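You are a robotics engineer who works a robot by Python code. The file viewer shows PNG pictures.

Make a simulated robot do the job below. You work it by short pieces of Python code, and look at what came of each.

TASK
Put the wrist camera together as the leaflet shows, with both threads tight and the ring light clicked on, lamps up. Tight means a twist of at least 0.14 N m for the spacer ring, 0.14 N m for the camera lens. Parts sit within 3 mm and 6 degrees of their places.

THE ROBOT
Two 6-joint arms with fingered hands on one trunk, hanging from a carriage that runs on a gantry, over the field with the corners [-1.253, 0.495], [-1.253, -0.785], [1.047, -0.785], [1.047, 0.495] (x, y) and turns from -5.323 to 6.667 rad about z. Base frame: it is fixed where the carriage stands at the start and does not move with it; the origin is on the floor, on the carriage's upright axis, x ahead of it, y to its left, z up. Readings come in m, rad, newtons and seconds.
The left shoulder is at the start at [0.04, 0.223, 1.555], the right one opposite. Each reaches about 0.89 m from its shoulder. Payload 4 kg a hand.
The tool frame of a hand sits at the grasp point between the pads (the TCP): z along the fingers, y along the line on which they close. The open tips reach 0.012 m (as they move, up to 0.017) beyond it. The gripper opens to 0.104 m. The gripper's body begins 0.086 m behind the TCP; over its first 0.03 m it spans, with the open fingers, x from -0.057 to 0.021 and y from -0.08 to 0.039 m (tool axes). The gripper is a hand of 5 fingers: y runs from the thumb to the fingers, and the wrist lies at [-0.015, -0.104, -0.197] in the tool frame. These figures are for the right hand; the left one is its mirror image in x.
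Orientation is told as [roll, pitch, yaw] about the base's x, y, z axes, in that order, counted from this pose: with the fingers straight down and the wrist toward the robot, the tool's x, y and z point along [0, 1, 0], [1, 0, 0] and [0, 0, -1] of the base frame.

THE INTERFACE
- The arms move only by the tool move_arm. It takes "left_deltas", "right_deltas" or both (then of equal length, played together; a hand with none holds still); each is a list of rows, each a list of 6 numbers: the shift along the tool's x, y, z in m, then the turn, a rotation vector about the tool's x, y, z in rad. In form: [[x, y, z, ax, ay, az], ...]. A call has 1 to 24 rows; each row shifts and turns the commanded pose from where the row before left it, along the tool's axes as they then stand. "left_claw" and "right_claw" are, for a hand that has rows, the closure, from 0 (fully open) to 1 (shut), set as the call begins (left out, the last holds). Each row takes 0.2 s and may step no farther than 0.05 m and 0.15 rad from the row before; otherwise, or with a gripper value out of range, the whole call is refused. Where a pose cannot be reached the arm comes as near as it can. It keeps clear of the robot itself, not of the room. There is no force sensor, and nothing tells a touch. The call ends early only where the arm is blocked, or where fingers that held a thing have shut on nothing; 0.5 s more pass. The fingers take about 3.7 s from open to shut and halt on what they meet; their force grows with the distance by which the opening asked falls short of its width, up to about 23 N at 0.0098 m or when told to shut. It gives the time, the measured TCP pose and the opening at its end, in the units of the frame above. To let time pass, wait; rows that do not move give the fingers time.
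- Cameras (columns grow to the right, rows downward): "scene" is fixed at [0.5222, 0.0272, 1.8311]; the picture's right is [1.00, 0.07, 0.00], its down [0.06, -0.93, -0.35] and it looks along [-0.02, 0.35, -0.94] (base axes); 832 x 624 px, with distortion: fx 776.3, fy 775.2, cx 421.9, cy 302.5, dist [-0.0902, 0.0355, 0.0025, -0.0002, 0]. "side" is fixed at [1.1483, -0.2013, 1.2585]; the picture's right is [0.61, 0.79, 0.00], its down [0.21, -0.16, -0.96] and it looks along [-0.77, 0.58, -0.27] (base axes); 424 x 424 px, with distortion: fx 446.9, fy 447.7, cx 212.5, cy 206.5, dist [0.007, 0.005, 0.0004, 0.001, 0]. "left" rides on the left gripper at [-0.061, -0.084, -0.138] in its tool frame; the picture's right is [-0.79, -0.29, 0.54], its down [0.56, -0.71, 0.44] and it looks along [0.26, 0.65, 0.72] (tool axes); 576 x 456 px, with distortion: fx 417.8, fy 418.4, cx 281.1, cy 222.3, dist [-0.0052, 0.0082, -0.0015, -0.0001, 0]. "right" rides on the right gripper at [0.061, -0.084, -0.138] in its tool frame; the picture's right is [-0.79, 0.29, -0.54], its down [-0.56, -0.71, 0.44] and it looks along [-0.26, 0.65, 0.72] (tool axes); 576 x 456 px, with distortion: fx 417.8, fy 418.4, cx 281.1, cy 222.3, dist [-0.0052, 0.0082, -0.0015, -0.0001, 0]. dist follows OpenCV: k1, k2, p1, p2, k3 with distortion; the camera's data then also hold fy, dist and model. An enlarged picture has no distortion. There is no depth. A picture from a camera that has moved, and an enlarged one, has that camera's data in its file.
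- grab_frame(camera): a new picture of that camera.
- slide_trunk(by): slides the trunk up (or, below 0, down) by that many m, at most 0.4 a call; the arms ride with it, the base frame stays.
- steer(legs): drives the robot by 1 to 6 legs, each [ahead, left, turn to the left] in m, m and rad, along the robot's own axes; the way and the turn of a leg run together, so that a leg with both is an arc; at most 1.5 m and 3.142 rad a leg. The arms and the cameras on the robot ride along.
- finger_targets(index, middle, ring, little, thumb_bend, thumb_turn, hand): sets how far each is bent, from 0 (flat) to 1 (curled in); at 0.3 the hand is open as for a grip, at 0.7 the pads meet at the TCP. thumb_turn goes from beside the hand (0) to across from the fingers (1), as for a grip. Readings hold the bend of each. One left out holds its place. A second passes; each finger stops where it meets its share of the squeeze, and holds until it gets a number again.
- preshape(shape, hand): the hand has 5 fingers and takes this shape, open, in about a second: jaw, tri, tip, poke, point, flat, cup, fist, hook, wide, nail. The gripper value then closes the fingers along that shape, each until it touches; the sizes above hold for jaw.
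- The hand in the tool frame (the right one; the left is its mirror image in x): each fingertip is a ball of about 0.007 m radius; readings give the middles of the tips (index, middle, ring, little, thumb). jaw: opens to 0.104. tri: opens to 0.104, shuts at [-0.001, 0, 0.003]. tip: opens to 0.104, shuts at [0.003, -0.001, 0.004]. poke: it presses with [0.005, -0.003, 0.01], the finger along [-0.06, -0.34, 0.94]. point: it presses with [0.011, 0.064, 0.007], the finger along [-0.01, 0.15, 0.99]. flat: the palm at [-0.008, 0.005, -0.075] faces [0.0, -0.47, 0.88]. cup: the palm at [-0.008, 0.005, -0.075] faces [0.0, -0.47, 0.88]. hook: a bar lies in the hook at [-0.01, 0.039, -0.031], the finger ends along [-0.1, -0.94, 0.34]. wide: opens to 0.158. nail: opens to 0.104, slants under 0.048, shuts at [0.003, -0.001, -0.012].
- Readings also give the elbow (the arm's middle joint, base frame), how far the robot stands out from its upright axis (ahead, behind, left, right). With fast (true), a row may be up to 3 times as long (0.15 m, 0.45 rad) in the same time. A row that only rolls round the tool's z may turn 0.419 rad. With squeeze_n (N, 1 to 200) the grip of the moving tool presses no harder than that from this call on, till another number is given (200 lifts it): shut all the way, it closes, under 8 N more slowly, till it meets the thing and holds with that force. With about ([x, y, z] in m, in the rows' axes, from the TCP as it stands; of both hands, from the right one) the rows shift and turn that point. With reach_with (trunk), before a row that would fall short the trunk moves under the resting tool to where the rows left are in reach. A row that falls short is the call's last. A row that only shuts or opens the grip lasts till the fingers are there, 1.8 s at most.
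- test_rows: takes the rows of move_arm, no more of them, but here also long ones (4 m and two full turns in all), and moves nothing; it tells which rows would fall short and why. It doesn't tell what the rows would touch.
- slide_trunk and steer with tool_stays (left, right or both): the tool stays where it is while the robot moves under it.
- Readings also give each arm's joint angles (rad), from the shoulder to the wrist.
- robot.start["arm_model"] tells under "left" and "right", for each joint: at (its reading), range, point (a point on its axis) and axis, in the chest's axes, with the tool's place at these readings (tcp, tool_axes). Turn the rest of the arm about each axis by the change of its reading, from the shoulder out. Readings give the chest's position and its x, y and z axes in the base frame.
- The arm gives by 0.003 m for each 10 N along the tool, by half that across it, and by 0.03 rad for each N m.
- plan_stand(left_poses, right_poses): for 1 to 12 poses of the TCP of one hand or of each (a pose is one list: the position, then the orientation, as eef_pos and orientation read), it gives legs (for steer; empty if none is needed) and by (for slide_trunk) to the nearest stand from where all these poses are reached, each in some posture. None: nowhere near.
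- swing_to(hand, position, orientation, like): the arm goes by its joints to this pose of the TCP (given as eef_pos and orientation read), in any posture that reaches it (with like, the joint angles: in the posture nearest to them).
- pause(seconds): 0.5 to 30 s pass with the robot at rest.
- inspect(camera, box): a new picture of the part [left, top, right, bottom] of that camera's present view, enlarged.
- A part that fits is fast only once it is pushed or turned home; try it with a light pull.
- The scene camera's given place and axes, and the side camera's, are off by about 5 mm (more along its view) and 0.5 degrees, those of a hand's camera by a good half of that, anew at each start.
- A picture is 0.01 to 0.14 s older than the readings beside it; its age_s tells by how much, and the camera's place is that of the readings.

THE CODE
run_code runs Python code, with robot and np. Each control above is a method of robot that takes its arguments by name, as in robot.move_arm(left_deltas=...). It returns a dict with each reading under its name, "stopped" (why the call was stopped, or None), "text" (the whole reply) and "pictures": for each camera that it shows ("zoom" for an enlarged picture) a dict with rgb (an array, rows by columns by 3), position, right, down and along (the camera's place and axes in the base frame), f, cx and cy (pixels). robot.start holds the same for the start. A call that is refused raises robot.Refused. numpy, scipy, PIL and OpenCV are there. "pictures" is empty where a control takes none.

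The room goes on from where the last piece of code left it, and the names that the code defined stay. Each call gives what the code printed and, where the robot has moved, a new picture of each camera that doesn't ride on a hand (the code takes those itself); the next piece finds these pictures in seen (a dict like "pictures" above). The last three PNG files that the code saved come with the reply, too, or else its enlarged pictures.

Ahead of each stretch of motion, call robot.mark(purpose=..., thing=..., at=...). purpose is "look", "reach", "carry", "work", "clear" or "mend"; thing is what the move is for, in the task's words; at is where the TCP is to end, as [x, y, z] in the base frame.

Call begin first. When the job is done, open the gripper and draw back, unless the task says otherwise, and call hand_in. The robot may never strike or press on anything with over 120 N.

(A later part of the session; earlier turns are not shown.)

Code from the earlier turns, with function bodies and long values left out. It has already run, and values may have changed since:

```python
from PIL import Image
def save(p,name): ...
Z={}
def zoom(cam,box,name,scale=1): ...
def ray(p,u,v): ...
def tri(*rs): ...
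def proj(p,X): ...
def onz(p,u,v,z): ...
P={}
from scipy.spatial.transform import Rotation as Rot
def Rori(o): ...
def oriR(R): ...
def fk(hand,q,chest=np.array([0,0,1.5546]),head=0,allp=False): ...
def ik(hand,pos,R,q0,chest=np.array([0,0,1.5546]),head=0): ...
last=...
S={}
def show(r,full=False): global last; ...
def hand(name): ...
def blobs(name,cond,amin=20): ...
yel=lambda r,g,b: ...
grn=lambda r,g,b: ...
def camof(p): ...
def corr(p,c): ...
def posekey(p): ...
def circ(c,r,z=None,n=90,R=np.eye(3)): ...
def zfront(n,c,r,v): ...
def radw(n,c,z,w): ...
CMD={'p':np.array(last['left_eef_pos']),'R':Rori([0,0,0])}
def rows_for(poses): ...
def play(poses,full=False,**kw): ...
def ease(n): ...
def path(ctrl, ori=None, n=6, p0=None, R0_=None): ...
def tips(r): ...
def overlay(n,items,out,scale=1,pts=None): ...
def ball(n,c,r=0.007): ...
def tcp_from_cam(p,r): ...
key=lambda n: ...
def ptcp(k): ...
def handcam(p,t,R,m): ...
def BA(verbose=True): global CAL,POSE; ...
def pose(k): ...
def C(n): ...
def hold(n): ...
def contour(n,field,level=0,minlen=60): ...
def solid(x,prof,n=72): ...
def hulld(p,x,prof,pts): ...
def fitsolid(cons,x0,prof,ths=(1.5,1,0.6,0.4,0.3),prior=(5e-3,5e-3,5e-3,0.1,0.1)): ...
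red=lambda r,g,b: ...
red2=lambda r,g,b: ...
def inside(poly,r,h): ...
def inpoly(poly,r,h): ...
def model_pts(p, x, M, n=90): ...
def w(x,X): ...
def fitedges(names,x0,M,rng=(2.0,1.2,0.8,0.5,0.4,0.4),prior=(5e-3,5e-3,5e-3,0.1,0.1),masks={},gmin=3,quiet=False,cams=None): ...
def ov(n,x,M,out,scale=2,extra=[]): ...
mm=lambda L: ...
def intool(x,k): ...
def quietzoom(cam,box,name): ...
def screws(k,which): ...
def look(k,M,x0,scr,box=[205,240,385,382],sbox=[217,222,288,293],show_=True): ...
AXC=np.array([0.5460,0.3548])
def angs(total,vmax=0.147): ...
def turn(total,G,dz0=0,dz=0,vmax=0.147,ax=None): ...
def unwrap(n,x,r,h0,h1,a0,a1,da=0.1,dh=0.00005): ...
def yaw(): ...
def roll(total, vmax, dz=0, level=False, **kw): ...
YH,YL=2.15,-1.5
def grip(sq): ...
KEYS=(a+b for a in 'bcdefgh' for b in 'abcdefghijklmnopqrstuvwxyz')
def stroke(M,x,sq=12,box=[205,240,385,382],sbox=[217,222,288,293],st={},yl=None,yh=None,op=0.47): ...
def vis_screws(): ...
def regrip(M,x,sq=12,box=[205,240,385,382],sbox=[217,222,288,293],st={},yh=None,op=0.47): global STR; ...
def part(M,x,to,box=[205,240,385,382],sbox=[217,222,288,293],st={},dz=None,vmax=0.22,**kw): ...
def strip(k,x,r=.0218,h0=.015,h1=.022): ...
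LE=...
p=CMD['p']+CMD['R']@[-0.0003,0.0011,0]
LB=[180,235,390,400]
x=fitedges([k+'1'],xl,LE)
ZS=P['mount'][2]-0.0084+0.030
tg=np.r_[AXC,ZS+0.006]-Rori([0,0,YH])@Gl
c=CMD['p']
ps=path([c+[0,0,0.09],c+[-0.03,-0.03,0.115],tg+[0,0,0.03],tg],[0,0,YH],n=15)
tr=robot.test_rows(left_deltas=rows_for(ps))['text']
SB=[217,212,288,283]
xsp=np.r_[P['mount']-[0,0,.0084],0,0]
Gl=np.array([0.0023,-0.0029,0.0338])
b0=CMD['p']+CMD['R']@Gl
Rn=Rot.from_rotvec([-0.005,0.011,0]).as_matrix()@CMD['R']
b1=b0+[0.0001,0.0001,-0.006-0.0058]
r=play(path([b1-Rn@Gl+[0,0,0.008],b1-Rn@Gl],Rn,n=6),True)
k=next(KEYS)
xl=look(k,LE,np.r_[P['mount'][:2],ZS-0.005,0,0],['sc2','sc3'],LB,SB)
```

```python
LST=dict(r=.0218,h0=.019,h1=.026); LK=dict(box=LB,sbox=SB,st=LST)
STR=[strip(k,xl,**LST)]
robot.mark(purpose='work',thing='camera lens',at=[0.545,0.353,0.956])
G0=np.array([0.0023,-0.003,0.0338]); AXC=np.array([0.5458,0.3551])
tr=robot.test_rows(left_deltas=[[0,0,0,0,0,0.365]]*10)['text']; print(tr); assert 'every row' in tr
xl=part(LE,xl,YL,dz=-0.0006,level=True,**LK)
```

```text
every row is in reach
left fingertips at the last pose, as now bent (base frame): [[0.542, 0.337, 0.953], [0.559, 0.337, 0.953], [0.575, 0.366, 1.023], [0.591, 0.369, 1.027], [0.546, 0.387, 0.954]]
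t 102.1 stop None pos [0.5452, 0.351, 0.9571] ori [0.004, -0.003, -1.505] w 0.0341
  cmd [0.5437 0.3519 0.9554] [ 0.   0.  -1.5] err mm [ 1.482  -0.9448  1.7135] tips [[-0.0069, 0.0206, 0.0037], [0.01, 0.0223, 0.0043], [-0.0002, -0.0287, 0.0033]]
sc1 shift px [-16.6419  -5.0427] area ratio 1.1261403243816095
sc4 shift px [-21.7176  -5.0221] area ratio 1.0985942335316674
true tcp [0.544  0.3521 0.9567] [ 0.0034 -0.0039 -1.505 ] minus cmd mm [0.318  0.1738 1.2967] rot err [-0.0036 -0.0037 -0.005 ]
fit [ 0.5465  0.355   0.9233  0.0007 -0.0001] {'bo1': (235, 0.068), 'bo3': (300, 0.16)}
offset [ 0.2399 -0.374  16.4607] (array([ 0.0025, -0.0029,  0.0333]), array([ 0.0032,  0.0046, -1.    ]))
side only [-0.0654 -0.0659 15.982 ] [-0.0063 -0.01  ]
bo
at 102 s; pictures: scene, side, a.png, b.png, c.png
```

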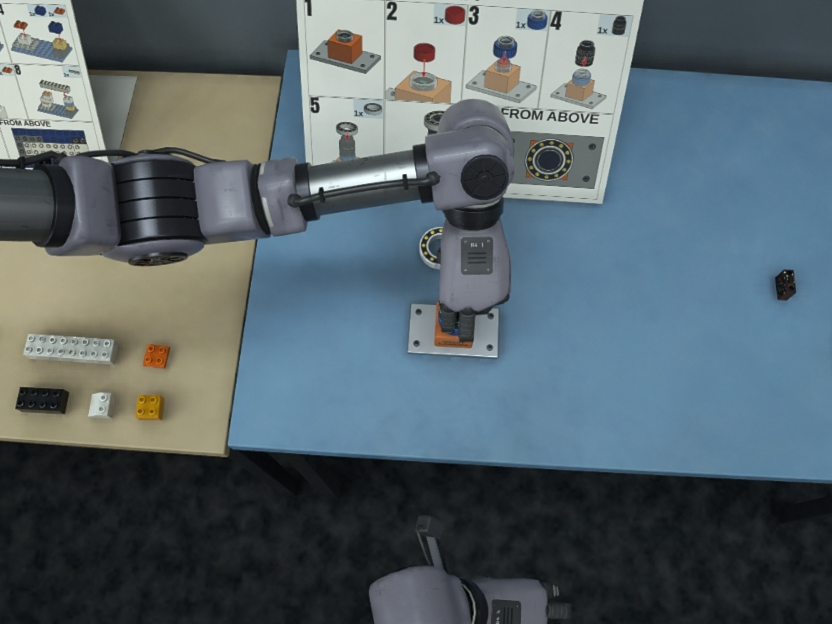

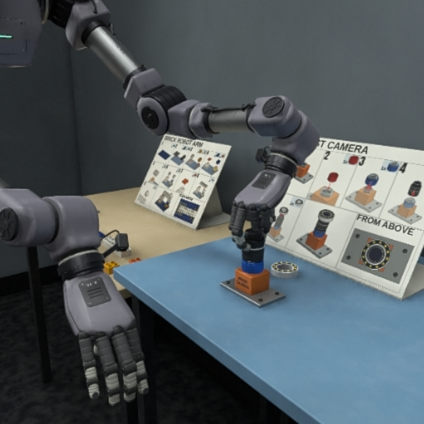

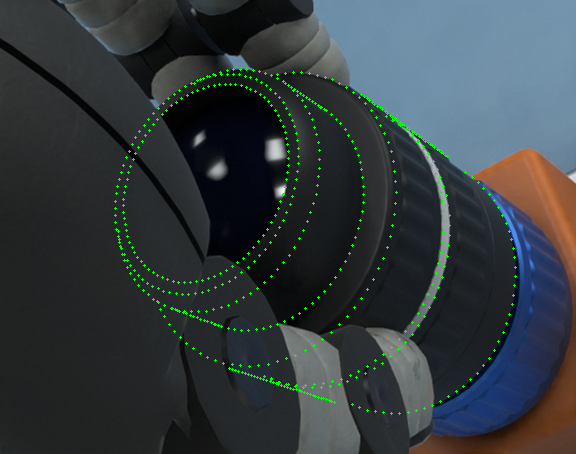

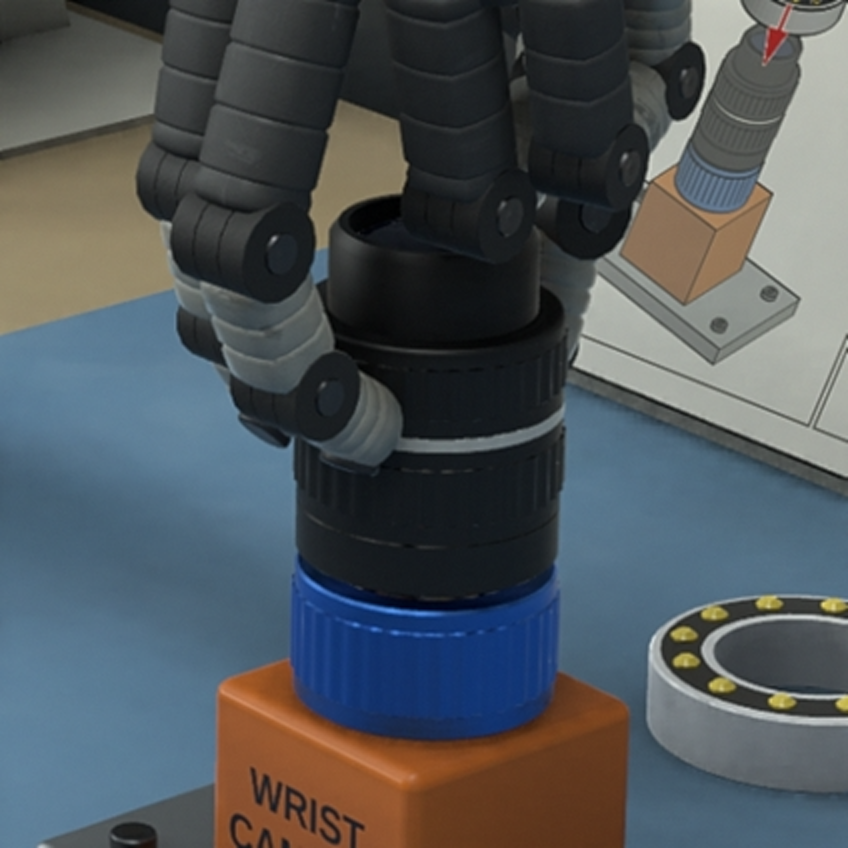

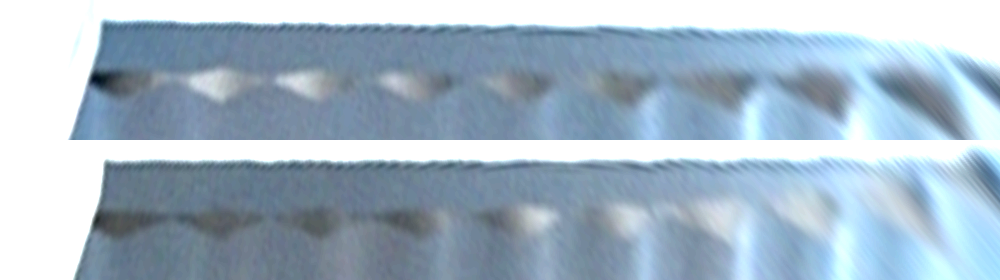

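```python
G0=np.array([0.0012,-0.002,0]); YH,YL=2.35,-1.65; AXC=np.array([0.5458,0.3550])
tr=robot.test_rows(left_deltas=[[0,0,0,0,0,-0.385]]*10+[[0,0,0,0,0,0.4]]*10)['text']; print(tr); assert 'every row' in tr
robot.mark(purpose='work',thing='camera lens',at=[0.545,0.353,0.955])
xl=regrip(LE,xl,**LK); z1=xl[2]
xl=part(LE,xl,YL,dz=-0.0008,**LK)
assert np.linalg.norm(np.array(last['left_eef_pos'])[:2]-CMD['p'][:2])<0.0035
xl=regrip(LE,xl,**LK); print('sank',(z1-xl[2])*1000); assert z1-xl[2]>0.0003
xl=part(LE,xl,YL,dz=-0.0008,**LK)
```

```text
every row is in reach
left fingertips at the last pose, as now bent (base frame): [[0.536, 0.331, 0.952], [0.553, 0.329, 0.952], [0.572, 0.355, 1.022], [0.588, 0.355, 1.027], [0.547, 0.381, 0.953]]
t 103.5 stop None pos [0.5442, 0.3517, 0.9566] ori [0.0, -0.002, -1.501] w 0.0552
  cmd [0.5437 0.3519 0.9554] [ 0.   0.  -1.5] err mm [ 0.482  -0.2448  1.2135]
["left joints allow a turn about the tool's z of: [0.349, -4.014]"]
t 106.8 stop None pos [0.5467, 0.3571, 0.9575] ori [-0.004, -0.002, 2.348] w 0.055
  cmd [0.5452 0.3573 0.9557] [0.   0.   2.35] err mm [ 1.4517 -0.1662  1.8135] tips [[-0.0087, 0.035, 0.004], [0.0102, 0.0345, 0.0046], [-0.0004, -0.0358, 0.0035]]
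t 108.7 stop None pos [0.5465, 0.3573, 0.9574] ori [-0.002, -0.002, 2.346] w 0.0351
   tips [[-0.0084, 0.0212, 0.0034], [0.0099, 0.0218, 0.0041], [0.0, -0.0292, 0.002]]
sc2 shift px [ 8.7519 21.6483] area ratio 1.231563182714919
sc3 shift px [10.5056 15.7921] area ratio 1.1079047615031237
true tcp [0.5453 0.3583 0.9563] [-0.0031 -0.0041  2.3467] minus cmd mm [0.0808 1.0338 0.6102] rot err [ 0.0051  0.0007 -0.0033]
fit [ 0.5458  0.3556  0.9229 -0.0051 -0.0042] {'bp1': (278, 0.109), 'bp3': (300, 0.086)}
offset [-0.4012  0.168  15.9663] (array([ 0.0017, -0.0024,  0.0334]), array([-0.0037,  0.0107, -0.9999]))
side only [-0.0768 -0.0843 16.3005] [0.0007 0.0003]
t 113.2 stop None pos [0.5446, 0.3521, 0.9562] ori [0.005, -0.006, -1.658] w 0.0332
  cmd [0.5444 0.3531 0.9549] [ 0.    0.   -1.65] err mm [ 0.1545 -1.0012  1.3135] tips [[-0.0069, 0.0216, 0.0036], [0.0099, 0.0218, 0.0041], [0.0, -0.0292, 0.002]]
sc1 shift px [-4.1553 -5.5686] area ratio 1.1636104931168574
sc4 shift px [-5.0632 -4.6847] area ratio 1.1089341111121214
true tcp [0.5446 0.3527 0.9558] [ 0.0041 -0.0064 -1.6576] minus cmd mm [ 0.2007 -0.3881  0.9625] rot err [-0.0067 -0.0035 -0.0076]
fit [ 0.5463  0.355   0.9227  0.0013 -0.0004] {'bq1': (238, 0.102), 'bq3': (303, 0.164)}
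offset [ 0.1065 -0.3494 15.781 ] (array([ 0.0013, -0.0027,  0.0332]), array([ 0.0038,  0.0077, -1.    ]))
side only [-0.0686 -0.0812 15.2596] [-0.0085 -0.0108]
bq
t 114.9 stop None pos [0.545, 0.352, 0.9562] ori [0.004, -0.003, -1.654] w 0.0563
  cmd [0.5444 0.3531 0.9549] [ 0.    0.   -1.65] err mm [ 0.5545 -1.1012  1.3135]
["left joints allow a turn about the tool's z of: [0.175, -4.189]"]
t 118.2 stop None pos [0.5461, 0.3566, 0.9563] ori [-0.005, 0.0, 2.352] w 0.0563
  cmd [0.5452 0.3573 0.9552] [0.   0.   2.35] err mm [ 0.8517 -0.6662  1.1135] tips [[-0.009, 0.0342, 0.0035], [0.0102, 0.0348, 0.0038], [-0.0002, -0.036, 0.0031]]
t 119.9 stop None pos [0.5462, 0.3565, 0.9562] ori [-0.006, 0.001, 2.348] w 0.0333
   tips [[-0.0075, 0.0233, 0.0036], [0.01, 0.0224, 0.0038], [-0.0001, -0.0296, 0.0039]]
sc2 shift px [ 6.1155 18.2595] area ratio 1.213303126736541
sc3 shift px [ 6.3812 14.9894] area ratio 1.0927573712560197
true tcp [0.5455 0.3576 0.9557] [-0.0055  0.0003  2.3471] minus cmd mm [0.2129 0.383  0.5155] rot err [ 0.0037 -0.0042 -0.0029]
fit [ 0.546   0.3553  0.9223 -0.0082 -0.0054] {'br1': (268, 0.111), 'br3': (298, 0.156)}
offset [-0.182  -0.0823 15.4314] (array([ 0.0014, -0.0021,  0.0334]), array([-0.0074,  0.0093, -0.9999]))
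side only [-0.0639 -0.0886 15.4107] [-0.0079 -0.0095]
sank 0.5348802514999473
t 124.4 stop None pos [0.5465, 0.3533, 0.9548] ori [-0.003, -0.003, -1.652] w 0.0345
  cmd [0.5444 0.3531 0.9544] [ 0.    0.   -1.65] err mm [2.0545 0.1988 0.4135] tips [[-0.0075, 0.0233, 0.0036], [0.01, 0.0224, 0.0038], [-0.001, -0.0287, 0.0023]]
sc1 shift px [-9.1043  7.9986] area ratio 1.1440028761576282
sc4 shift px [-8.9981  8.372 ] area ratio 1.1006099084898477
true tcp [0.5454 0.3531 0.9548] [-0.0023 -0.0034 -1.6544] minus cmd mm [0.9123 0.0361 0.4021] rot err [-0.0032  0.0025 -0.0044]
fit [ 0.5464  0.355   0.922  -0.0032 -0.0024] {'bs1': (247, 0.081), 'bs3': (295, 0.157)}
offset [ 0.2239 -0.3912 15.081 ] (array([ 0.001 , -0.0021,  0.0328]), array([-0.005 ,  0.0004, -1.    ]))
side only [-0.0629 -0.0684 14.7381] [-0.0054 -0.0092]
bs
at 124 s; pictures: scene, side, a.png, b.png, c.png
```

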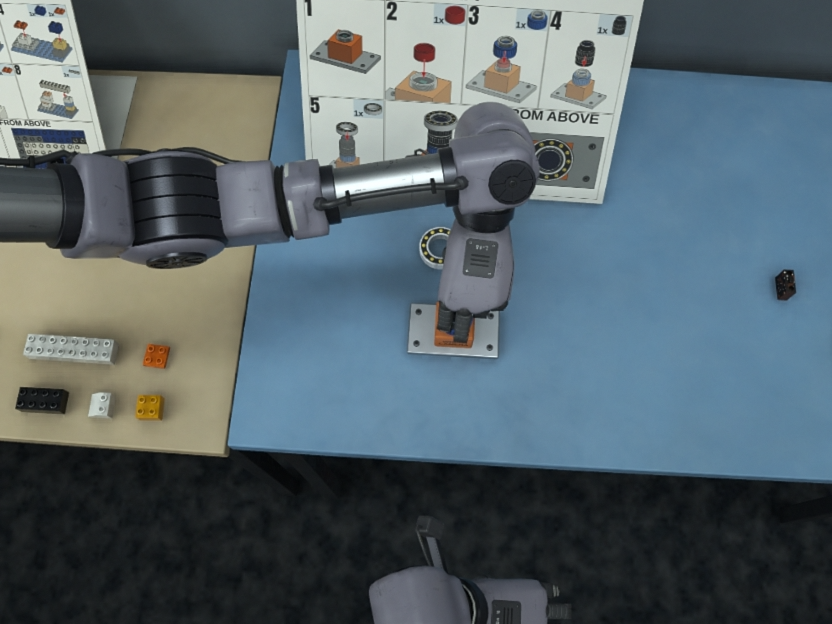

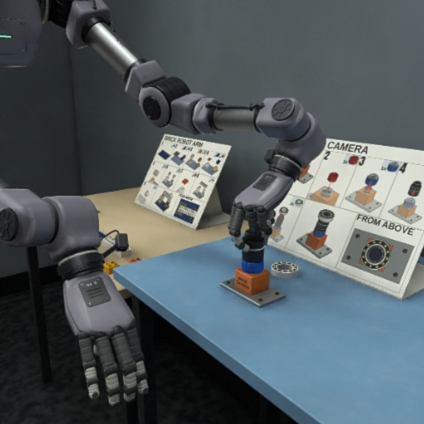

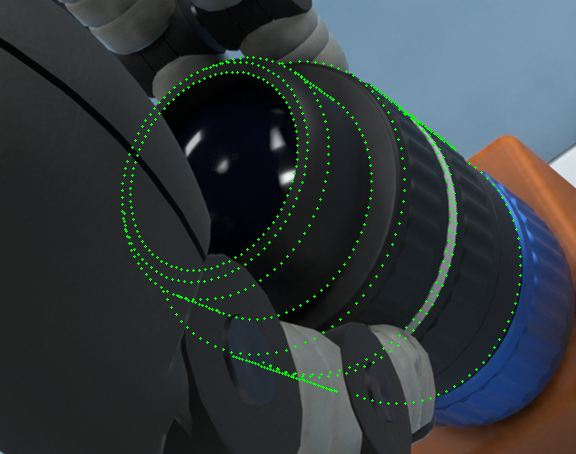

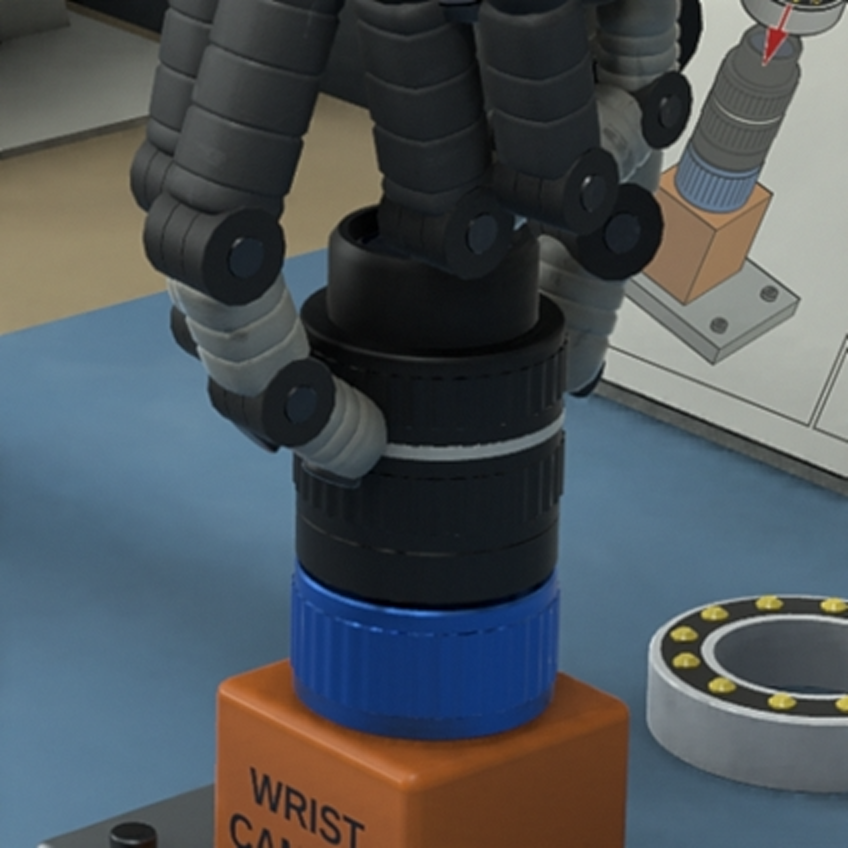

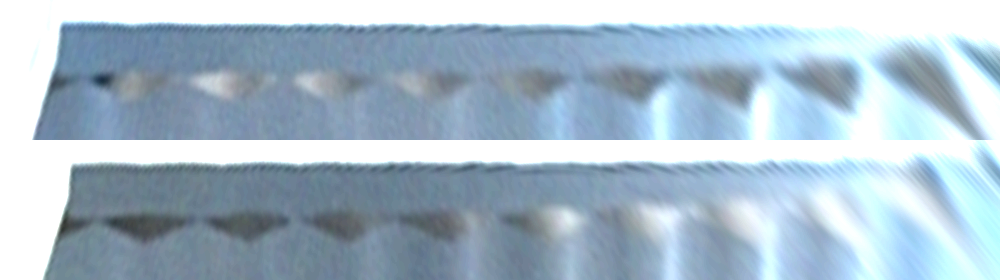

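```python
xl=regrip(LE,xl,**LK); z1=xl[2]
xl=part(LE,xl,YL,dz=-0.0008,**LK)
assert np.linalg.norm(np.array(last['left_eef_pos'])[:2]-CMD['p'][:2])<0.0035
xl=regrip(LE,xl,**LK); print('sank',(z1-xl[2])*1000); assert z1-xl[2]>0.0003
xl=part(LE,xl,-0.75,dz=-0.0006,**LK)
```

```text
t 126.0 stop None pos [0.5463, 0.3534, 0.9547] ori [-0.001, 0.001, -1.652] w 0.0551
  cmd [0.5444 0.3531 0.9544] [ 0.    0.   -1.65] err mm [1.8545 0.2988 0.3135]
["left joints allow a turn about the tool's z of: [0.175, -4.189]"]
t 129.4 stop None pos [0.5451, 0.3565, 0.9552] ori [0.001, -0.003, 2.35] w 0.0551
  cmd [0.5452 0.3573 0.9547] [0.   0.   2.35] err mm [-0.1483 -0.7662  0.5135] tips [[-0.0091, 0.0352, 0.0048], [0.0098, 0.0352, 0.0038], [-0.0005, -0.0362, 0.003]]
t 131.1 stop None pos [0.545, 0.357, 0.9551] ori [0.001, -0.003, 2.349] w 0.0342
   tips [[-0.0073, 0.0216, 0.0045], [0.0103, 0.0211, 0.0042], [-0.0001, -0.0293, 0.0036]]
sc2 shift px [ 3.6863 15.7815] area ratio 1.2087203285493937
sc3 shift px [ 3.7972 13.4436] area ratio 1.0882653302133163
true tcp [0.5446 0.3581 0.9551] [ 0.0014 -0.0038  2.3476] minus cmd mm [-0.6476  0.7947  0.3854] rot err [ 0.0017  0.0036 -0.0024]
fit [ 0.5459  0.3554  0.9216 -0.0057 -0.0023] {'bt1': (271, 0.122), 'bt3': (297, 0.087)}
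offset [-0.3586  0.0333 14.7522] (array([ 0.0009, -0.0029,  0.0334]), array([-0.001 ,  0.0095, -1.    ]))
side only [-0.0714 -0.0866 14.9263] [-0.0018 -0.0027]
t 135.6 stop None pos [0.5459, 0.352, 0.955] ori [0.001, -0.002, -1.657] w 0.0344
  cmd [0.5444 0.3531 0.9539] [ 0.    0.   -1.65] err mm [ 1.4545 -1.1012  1.1135] tips [[-0.0069, 0.021, 0.0041], [0.0103, 0.0211, 0.0042], [-0.0001, -0.0293, 0.0036]]
sc1 shift px [-7.7416  3.9578] area ratio 1.154090826367409
sc4 shift px [-7.4163  6.7241] area ratio 1.1142745483313974
true tcp [0.5451 0.3518 0.9543] [ 0.001  -0.0026 -1.6583] minus cmd mm [ 0.6456 -1.3254  0.3716] rot err [-0.0027 -0.0008 -0.0083]
fit [ 0.5464  0.355   0.9214 -0.0011 -0.0025] {'bu1': (263, 0.101), 'bu3': (282, 0.158)}
offset [ 0.163  -0.3501 14.514 ] (array([ 0.001 , -0.0035,  0.0328]), array([-0.0016,  0.0018, -1.    ]))
side only [-0.0846 -0.0786 14.2106] [-0.0047 -0.0069]
bu
t 137.1 stop None pos [0.5462, 0.3538, 0.9541] ori [0.0, -0.001, -1.649] w 0.0552
  cmd [0.5444 0.3531 0.9539] [ 0.    0.   -1.65] err mm [1.7545 0.6988 0.2135]
["left joints allow a turn about the tool's z of: [0.175, -4.189]"]
t 140.5 stop None pos [0.5468, 0.3569, 0.956] ori [0.001, -0.004, 2.354] w 0.0552
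  cmd [0.5452 0.3573 0.9542] [0.   0.   2.35] err mm [ 1.5517 -0.3662  1.8135] tips [[-0.0092, 0.0333, 0.0045], [0.0105, 0.035, 0.0042], [0.0002, -0.0357, 0.0028]]
t 143.1 stop None pos [0.5466, 0.3573, 0.9557] ori [0.0, -0.007, 2.355] w 0.0328
   tips [[-0.0066, 0.022, 0.0038], [0.0093, 0.0221, 0.0042], [0.0, -0.0292, 0.0033]]
sc2 shift px [21.3019 14.8549] area ratio 1.228786423219672
sc3 shift px [20.338  10.4343] area ratio 1.103257477525859
true tcp [0.5449 0.3577 0.9554] [-0.0004 -0.0078  2.353 ] minus cmd mm [-0.3875  0.4535  1.2257] rot err [0.0058 0.0052 0.003 ]
fit [ 0.5459  0.3554  0.9211 -0.0055 -0.0009] {'bv1': (287, 0.105), 'bv3': (279, 0.148)}
offset [-0.3325  0.0474 14.1999] (array([ 0.0009, -0.0026,  0.0343]), array([-0.0036,  0.0123, -0.9999]))
side only [-0.0683 -0.0739 14.3805] [-0.0006  0.0002]
sank 0.5522510784236045
t 146.8 stop None pos [0.5499, 0.353, 0.9549] ori [-0.003, -0.003, -0.752] w 0.0337
  cmd [0.5464 0.3528 0.9536] [ 0.    0.   -0.75] err mm [3.4546 0.2413 1.3135] tips [[-0.0066, 0.022, 0.0038], [0.0103, 0.0204, 0.0042], [-0.001, -0.0297, 0.0028]]
sc1 shift px [-11.8397  -6.2774] area ratio 1.0767861938121317
sc4 shift px [-13.2785  -6.687 ] area ratio 1.1925311578323154
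true tcp [0.549  0.3531 0.954 ] [-0.0027 -0.0035 -0.7528] minus cmd mm [2.5532 0.3051 0.3997] rot err [-0.0044 -0.0007 -0.0028]
fit [ 0.5465  0.3551  0.9209 -0.0012 -0.0026] {'bw1': (243, 0.059), 'bw3': (233, 0.249)}
offset [ 0.2864 -0.2699 13.9698] (array([-0.0001, -0.0033,  0.0331]), array([-0.0036,  0.0008, -1.    ]))
side only [-0.0725 -0.0709 13.2673] [-0.017  -0.0239]
bw
at 147 s; pictures: scene, side, a.png, b.png, c.png
```

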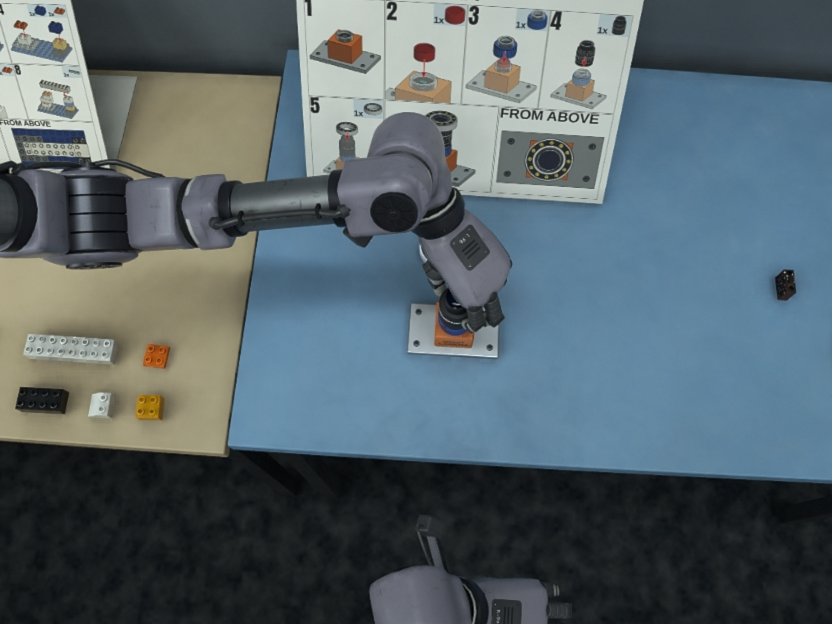

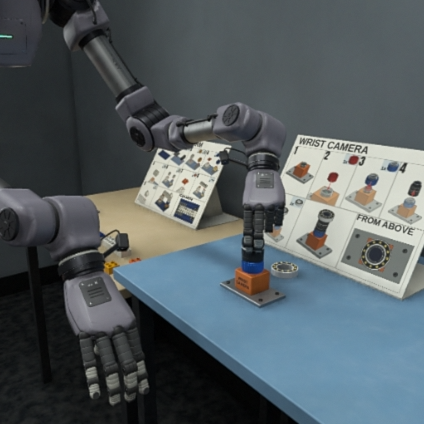

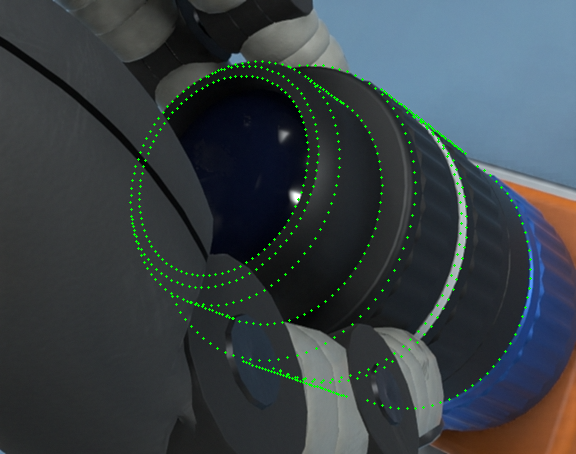

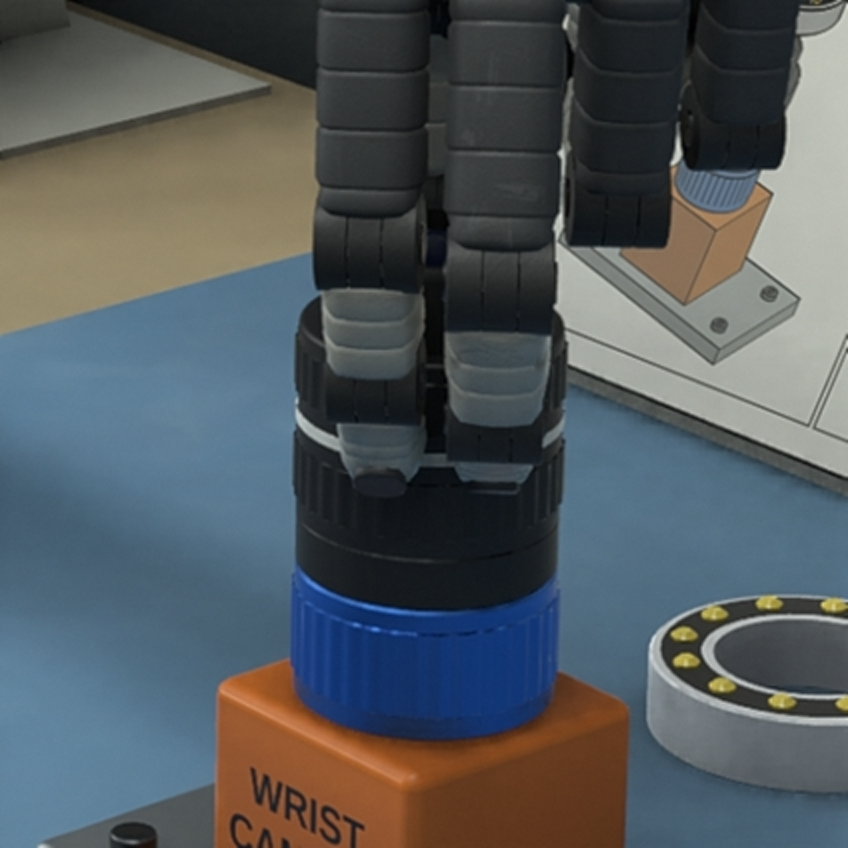

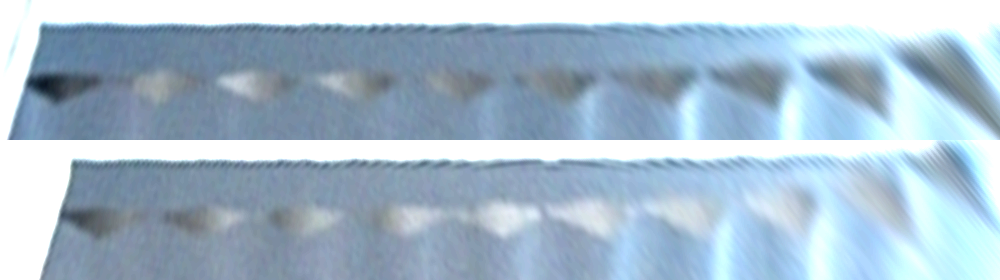

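```python
def absstrip(k,x,a0):
    quietzoom('left',[290,255,420,385],k+'4')
    l=unwrap(k+'4',x,.0218,.019,.026,a0,a0+101)[:,:1000].astype(float)*4
    s=unwrap(k+'4',np.r_[x[:2],x[2]-.0221,0,0],.0218,.015,.022,a0,a0+101)[:,:1000].astype(float)*1.6
    return l,s
A0=np.degrees(-0.75)-180; AB=[absstrip('bw',xl,A0)]
def twist(a,**kw):
    global xl
    k=next(KEYS); S[k]=roll(-a,0.06,dz=0,**kw); xl=look(k,LE,xl,['sc1','sc4'],LB,SB,show_=False); AB.append(absstrip(k,xl,A0))
    print(S[k]['chest position'],S[k]['chest axes'])
    save(Z[k+'1'],'a.png'); Image.fromarray(np.clip(np.vstack([a for a,b in AB]+[b for a,b in AB]),0,255).astype(np.uint8)).save('c.png')
robot.mark(purpose='work',thing='camera lens',at=[0.546,0.353,0.954])
twist(0.16)
```

```text
t 148.2 stop None pos [0.5497, 0.3529, 0.9547] ori [0.003, -0.003, -0.908] w 0.0339
  cmd [0.5461 0.3527 0.9536] [ 0.    0.   -0.91] err mm [3.6199 0.2155 1.1135] tips [[-0.0066, 0.022, 0.0038], [0.0103, 0.0204, 0.0042], [-0.0009, -0.0293, 0.0029]]
sc1 shift px [-17.8231   1.0868] area ratio 1.0709920471010839
sc4 shift px [-22.1567  -0.1296] area ratio 1.1497511037663242
true tcp [0.5482 0.3527 0.9545] [ 0.0024 -0.0043 -0.9084] minus cmd mm [ 2.0799 -0.0253  0.9196] rot err [-0.0019 -0.0045  0.0016]
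fit [ 0.5465  0.3549  0.9208  0.0007 -0.0047] {'bx1': (253, 0.107), 'bx3': (252, 0.179)}
offset [ 0.3239 -0.5248 13.8644] (array([ 0.    , -0.0029,  0.0337]), array([-0.0017,  0.002 , -1.    ]))
side only [-0.0562 -0.054  12.5318] [-0.0316 -0.0377]
[0.0012, 0.0005, 1.4342] [[1.0, -0.0001, 0.0003], [0.0001, 1.0, 0.0003], [-0.0003, -0.0003, 1.0]]
at 148 s; pictures: scene, side, a.png, c.png
```

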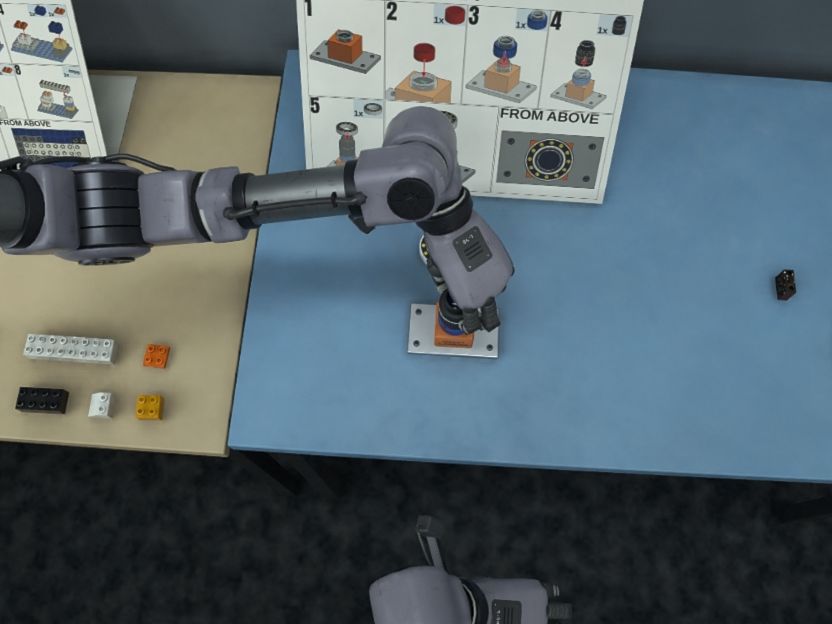

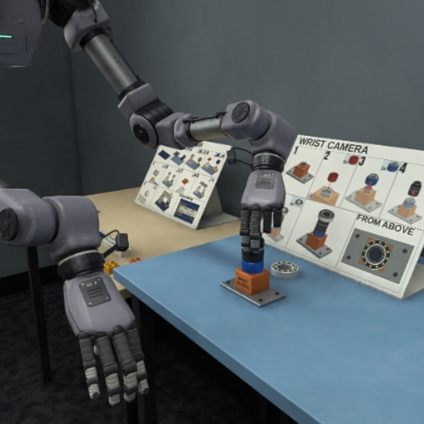

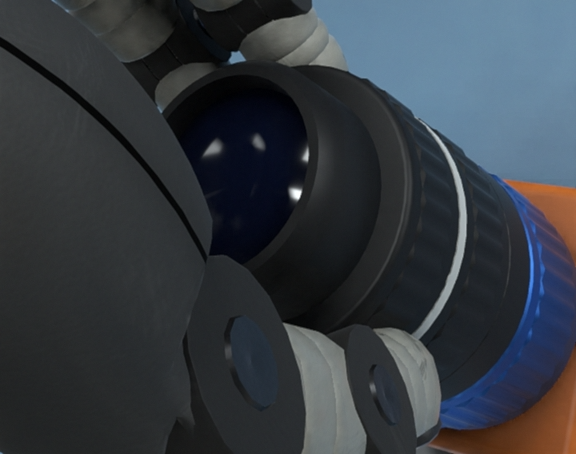

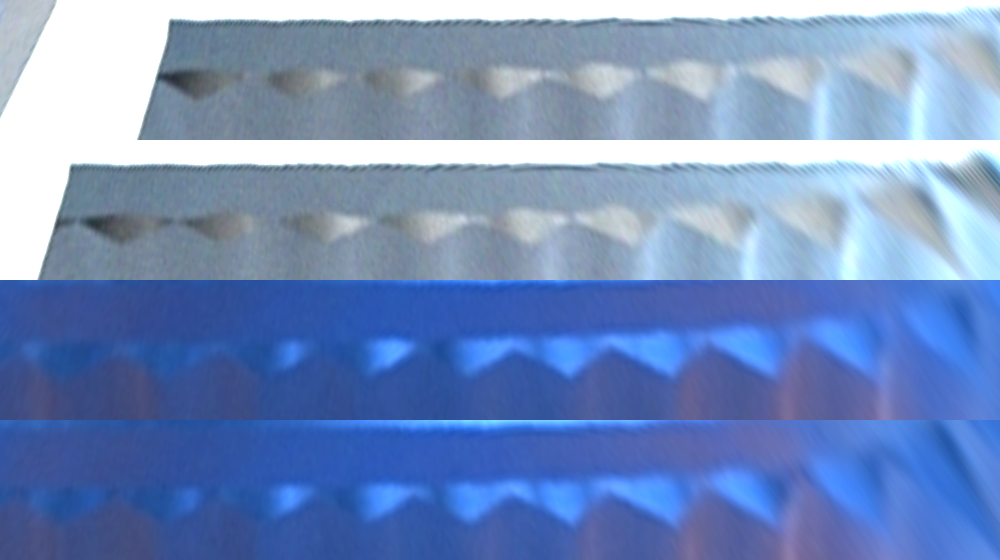

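```python
twist(0.25)
```

```text
t 150.1 stop None pos [0.5469, 0.3519, 0.9546] ori [0.005, 0.0, -1.153] w 0.0338
  cmd [0.5455 0.3527 0.9536] [ 0.    0.   -1.16] err mm [ 1.4015 -0.7872  1.0135] tips [[-0.0066, 0.022, 0.0038], [0.0103, 0.0204, 0.0042], [-0.0009, -0.0293, 0.0029]]
sc1 shift px [-5.4684 -1.0153] area ratio 1.1011588336836262
sc4 shift px [-6.7703  0.405 ] area ratio 1.1371321608393143
true tcp [0.5466 0.352  0.9537] [ 0.0031 -0.0017 -1.1537] minus cmd mm [ 1.1402 -0.6463  0.134 ] rot err [-0.0004 -0.0036  0.0063]
fit [ 0.5465  0.3551  0.9208  0.0013 -0.0038] {'by1': (250, 0.066), 'by3': (222, 0.174)}
offset [ 0.3066 -0.3313 13.8935] (array([ 0.001 , -0.0029,  0.0329]), array([-0.0008,  0.0014, -1.    ]))
side only [ 0.0282  0.0178 13.6168] [ 0.0044 -0.0087]
[0.0011, 0.0002, 1.4341] [[1.0, -0.0001, 0.0002], [0.0001, 1.0, -0.0001], [-0.0002, 0.0001, 1.0]]
at 150 s; pictures: scene, side, a.png, c.png
```

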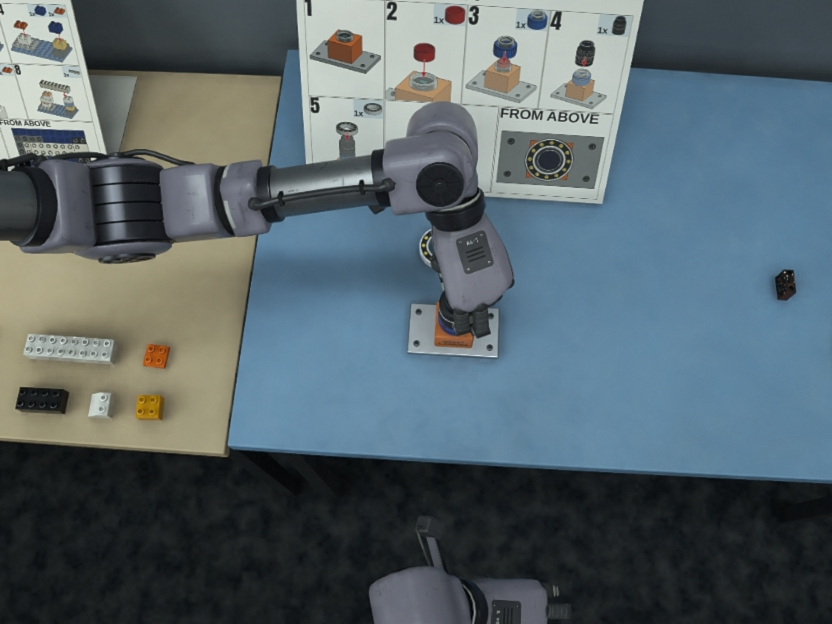

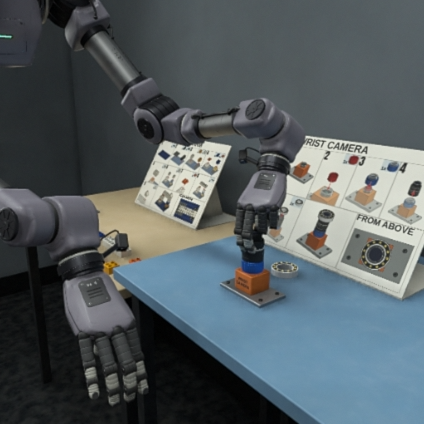

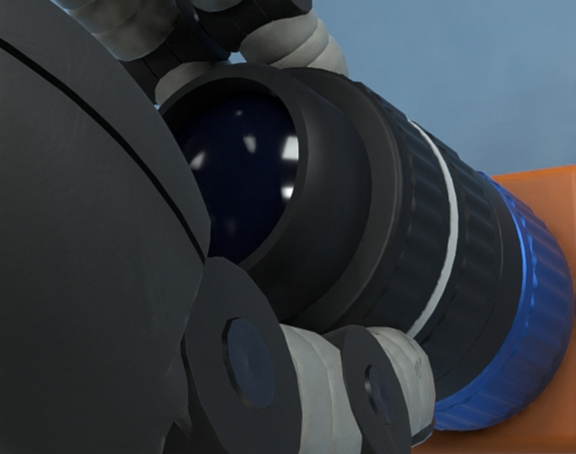

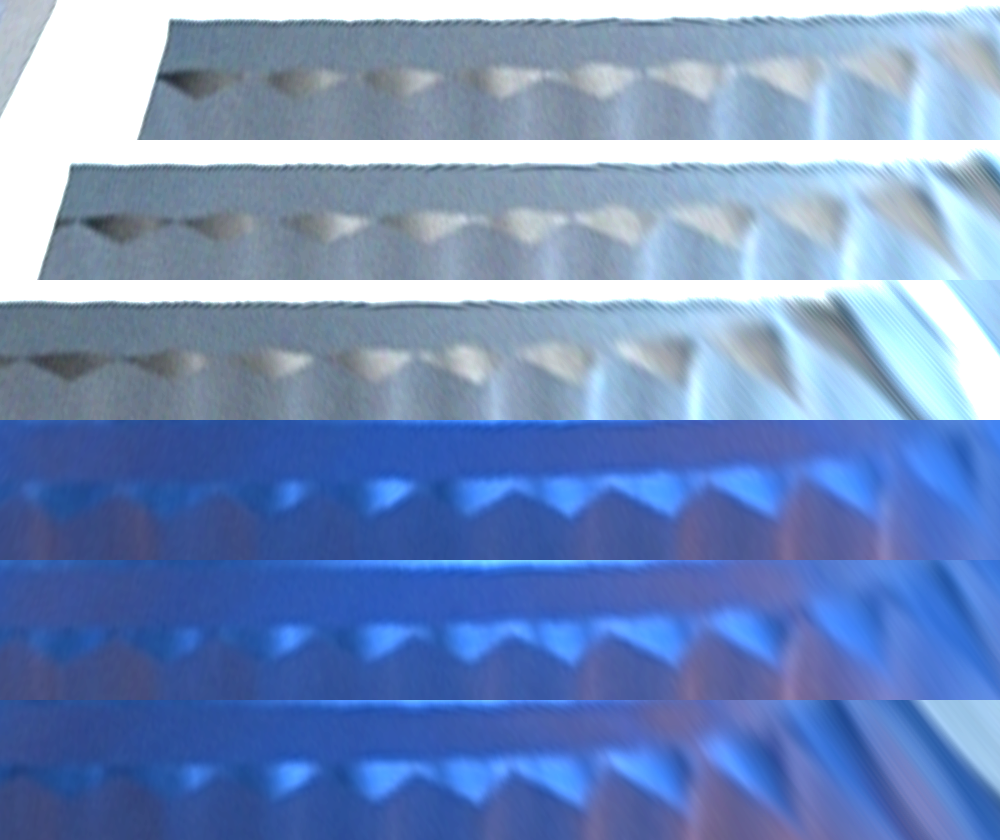

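```python
A0-=20; AB=[(unwrap('by4',xl,.0218,.019,.026,A0,A0+101)[:,:1000].astype(float)*4,unwrap('by4',np.r_[xl[:2],xl[2]-.0221,0,0],.0218,.015,.022,A0,A0+101)[:,:1000].astype(float)*1.6)]
twist(0.25)
```

```text
t 151.6 stop None pos [0.5458, 0.3537, 0.9551] ori [0.003, -0.004, -1.401] w 0.0338
  cmd [0.5449 0.3528 0.9536] [ 0.    0.   -1.41] err mm [0.8643 0.8663 1.5135] tips [[-0.0066, 0.022, 0.0038], [0.0099, 0.0224, 0.0052], [0.0008, -0.0288, 0.0032]]
sc1 shift px [-14.1883  11.4453] area ratio 1.1316749240488342
sc4 shift px [-18.2851  18.0962] area ratio 1.1288497606467882
true tcp [0.5442 0.3528 0.954 ] [ 0.0022 -0.0052 -1.4021] minus cmd mm [-0.7132 -0.0556  0.4273] rot err [-0.0047 -0.003   0.0079]
fit [ 0.5465  0.3549  0.9208 -0.0015 -0.0031] {'bz1': (266, 0.106), 'bz3': (269, 0.168)}
offset [ 0.2559 -0.4416 13.9394] (array([ 0.0025, -0.0019,  0.0332]), array([-0.0006,  0.0031, -1.    ]))
side only [-0.0265 -0.0358 13.6146] [-0.0029 -0.0088]
[0.0011, 0.0004, 1.4342] [[1.0, 0.0, 0.0002], [0.0, 1.0, 0.0001], [-0.0002, -0.0001, 1.0]]
at 152 s; pictures: scene, side, a.png, c.png
```

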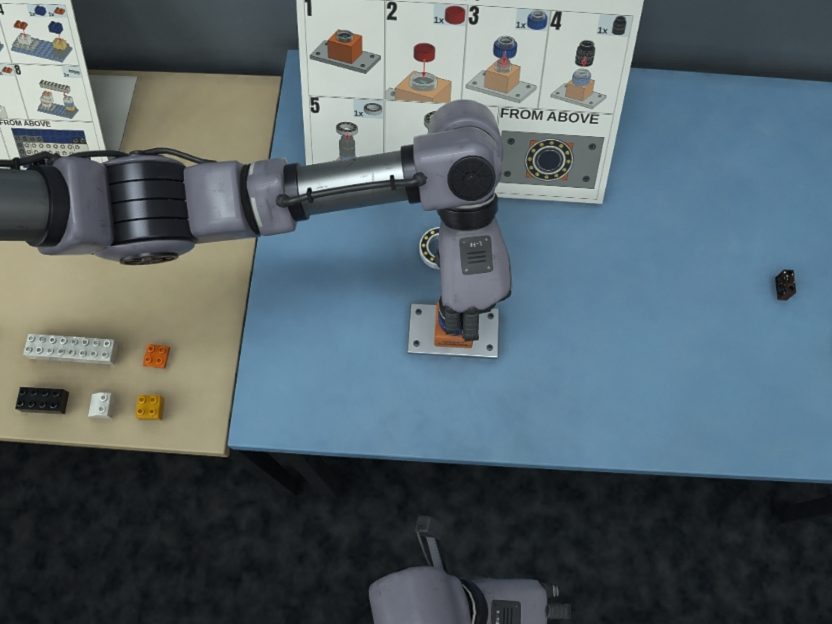

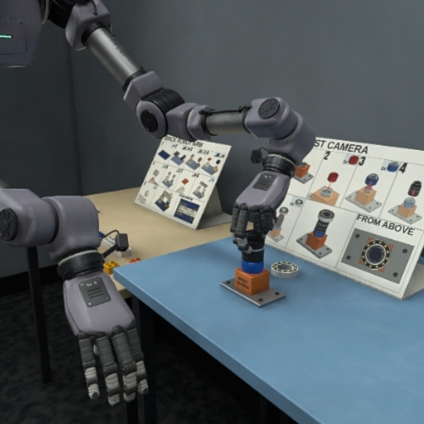

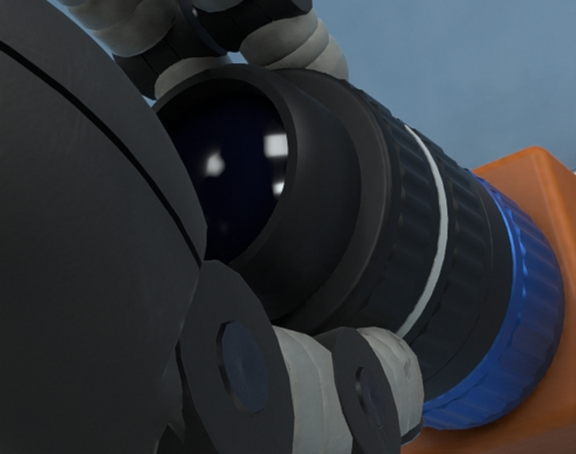

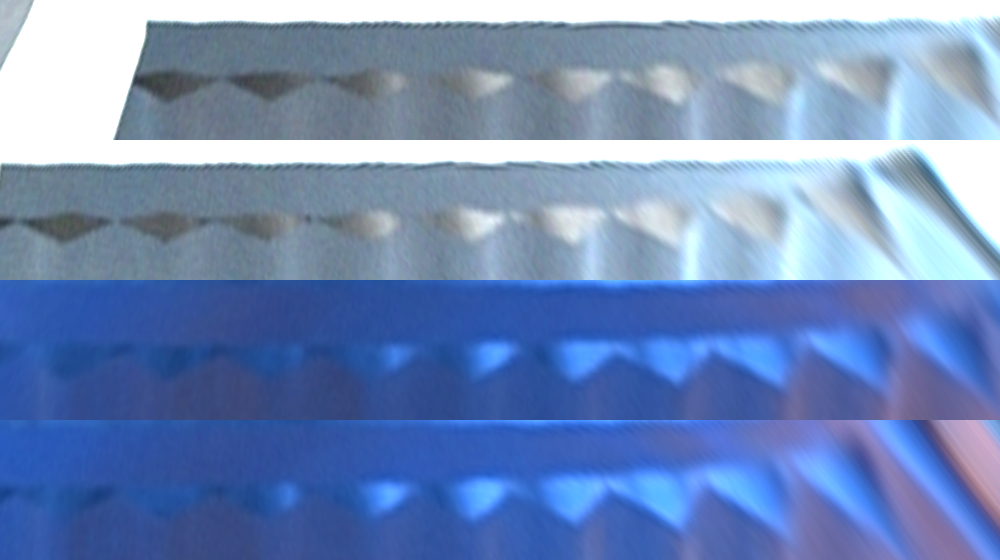

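```python
twist(0.10,left_claw=1.0,squeeze_n=15)
```

```text
t 152.6 stop None pos [0.546, 0.3543, 0.9559] ori [0.005, 0.0, -1.496] w 0.0338
  cmd [0.5447 0.3529 0.9536] [ 0.    0.   -1.51] err mm [1.2763 1.3692 2.3135] tips [[-0.0066, 0.022, 0.0038], [0.0099, 0.0224, 0.0052], [0.0002, -0.0282, 0.0033]]
sc1 shift px [-4.2549 11.5108] area ratio 1.1573143546893538
sc4 shift px [-3.1895 19.1085] area ratio 1.1384265433104666
true tcp [0.5451 0.353  0.9549] [ 0.0054 -0.0002 -1.4966] minus cmd mm [0.4072 0.0293 1.3278] rot err [ 0.0002 -0.0054  0.0134]
fit [0.5466 0.3549 0.9211 0.0035 0.0006] {'ca1': (235, 0.102), 'ca3': (294, 0.167)}
offset [ 0.3413 -0.512  14.1681] (array([ 0.0014, -0.0018,  0.0339]), array([ 0.0057,  0.0037, -1.    ]))
side only [-0.057  -0.0623 13.5453] [-0.0069 -0.0099]
[0.0009, 0.0003, 1.4342] [[1.0, 0.0, 0.0], [0.0, 1.0, 0.0], [0.0, 0.0, 1.0]]
at 153 s; pictures: scene, side, a.png, c.png
```

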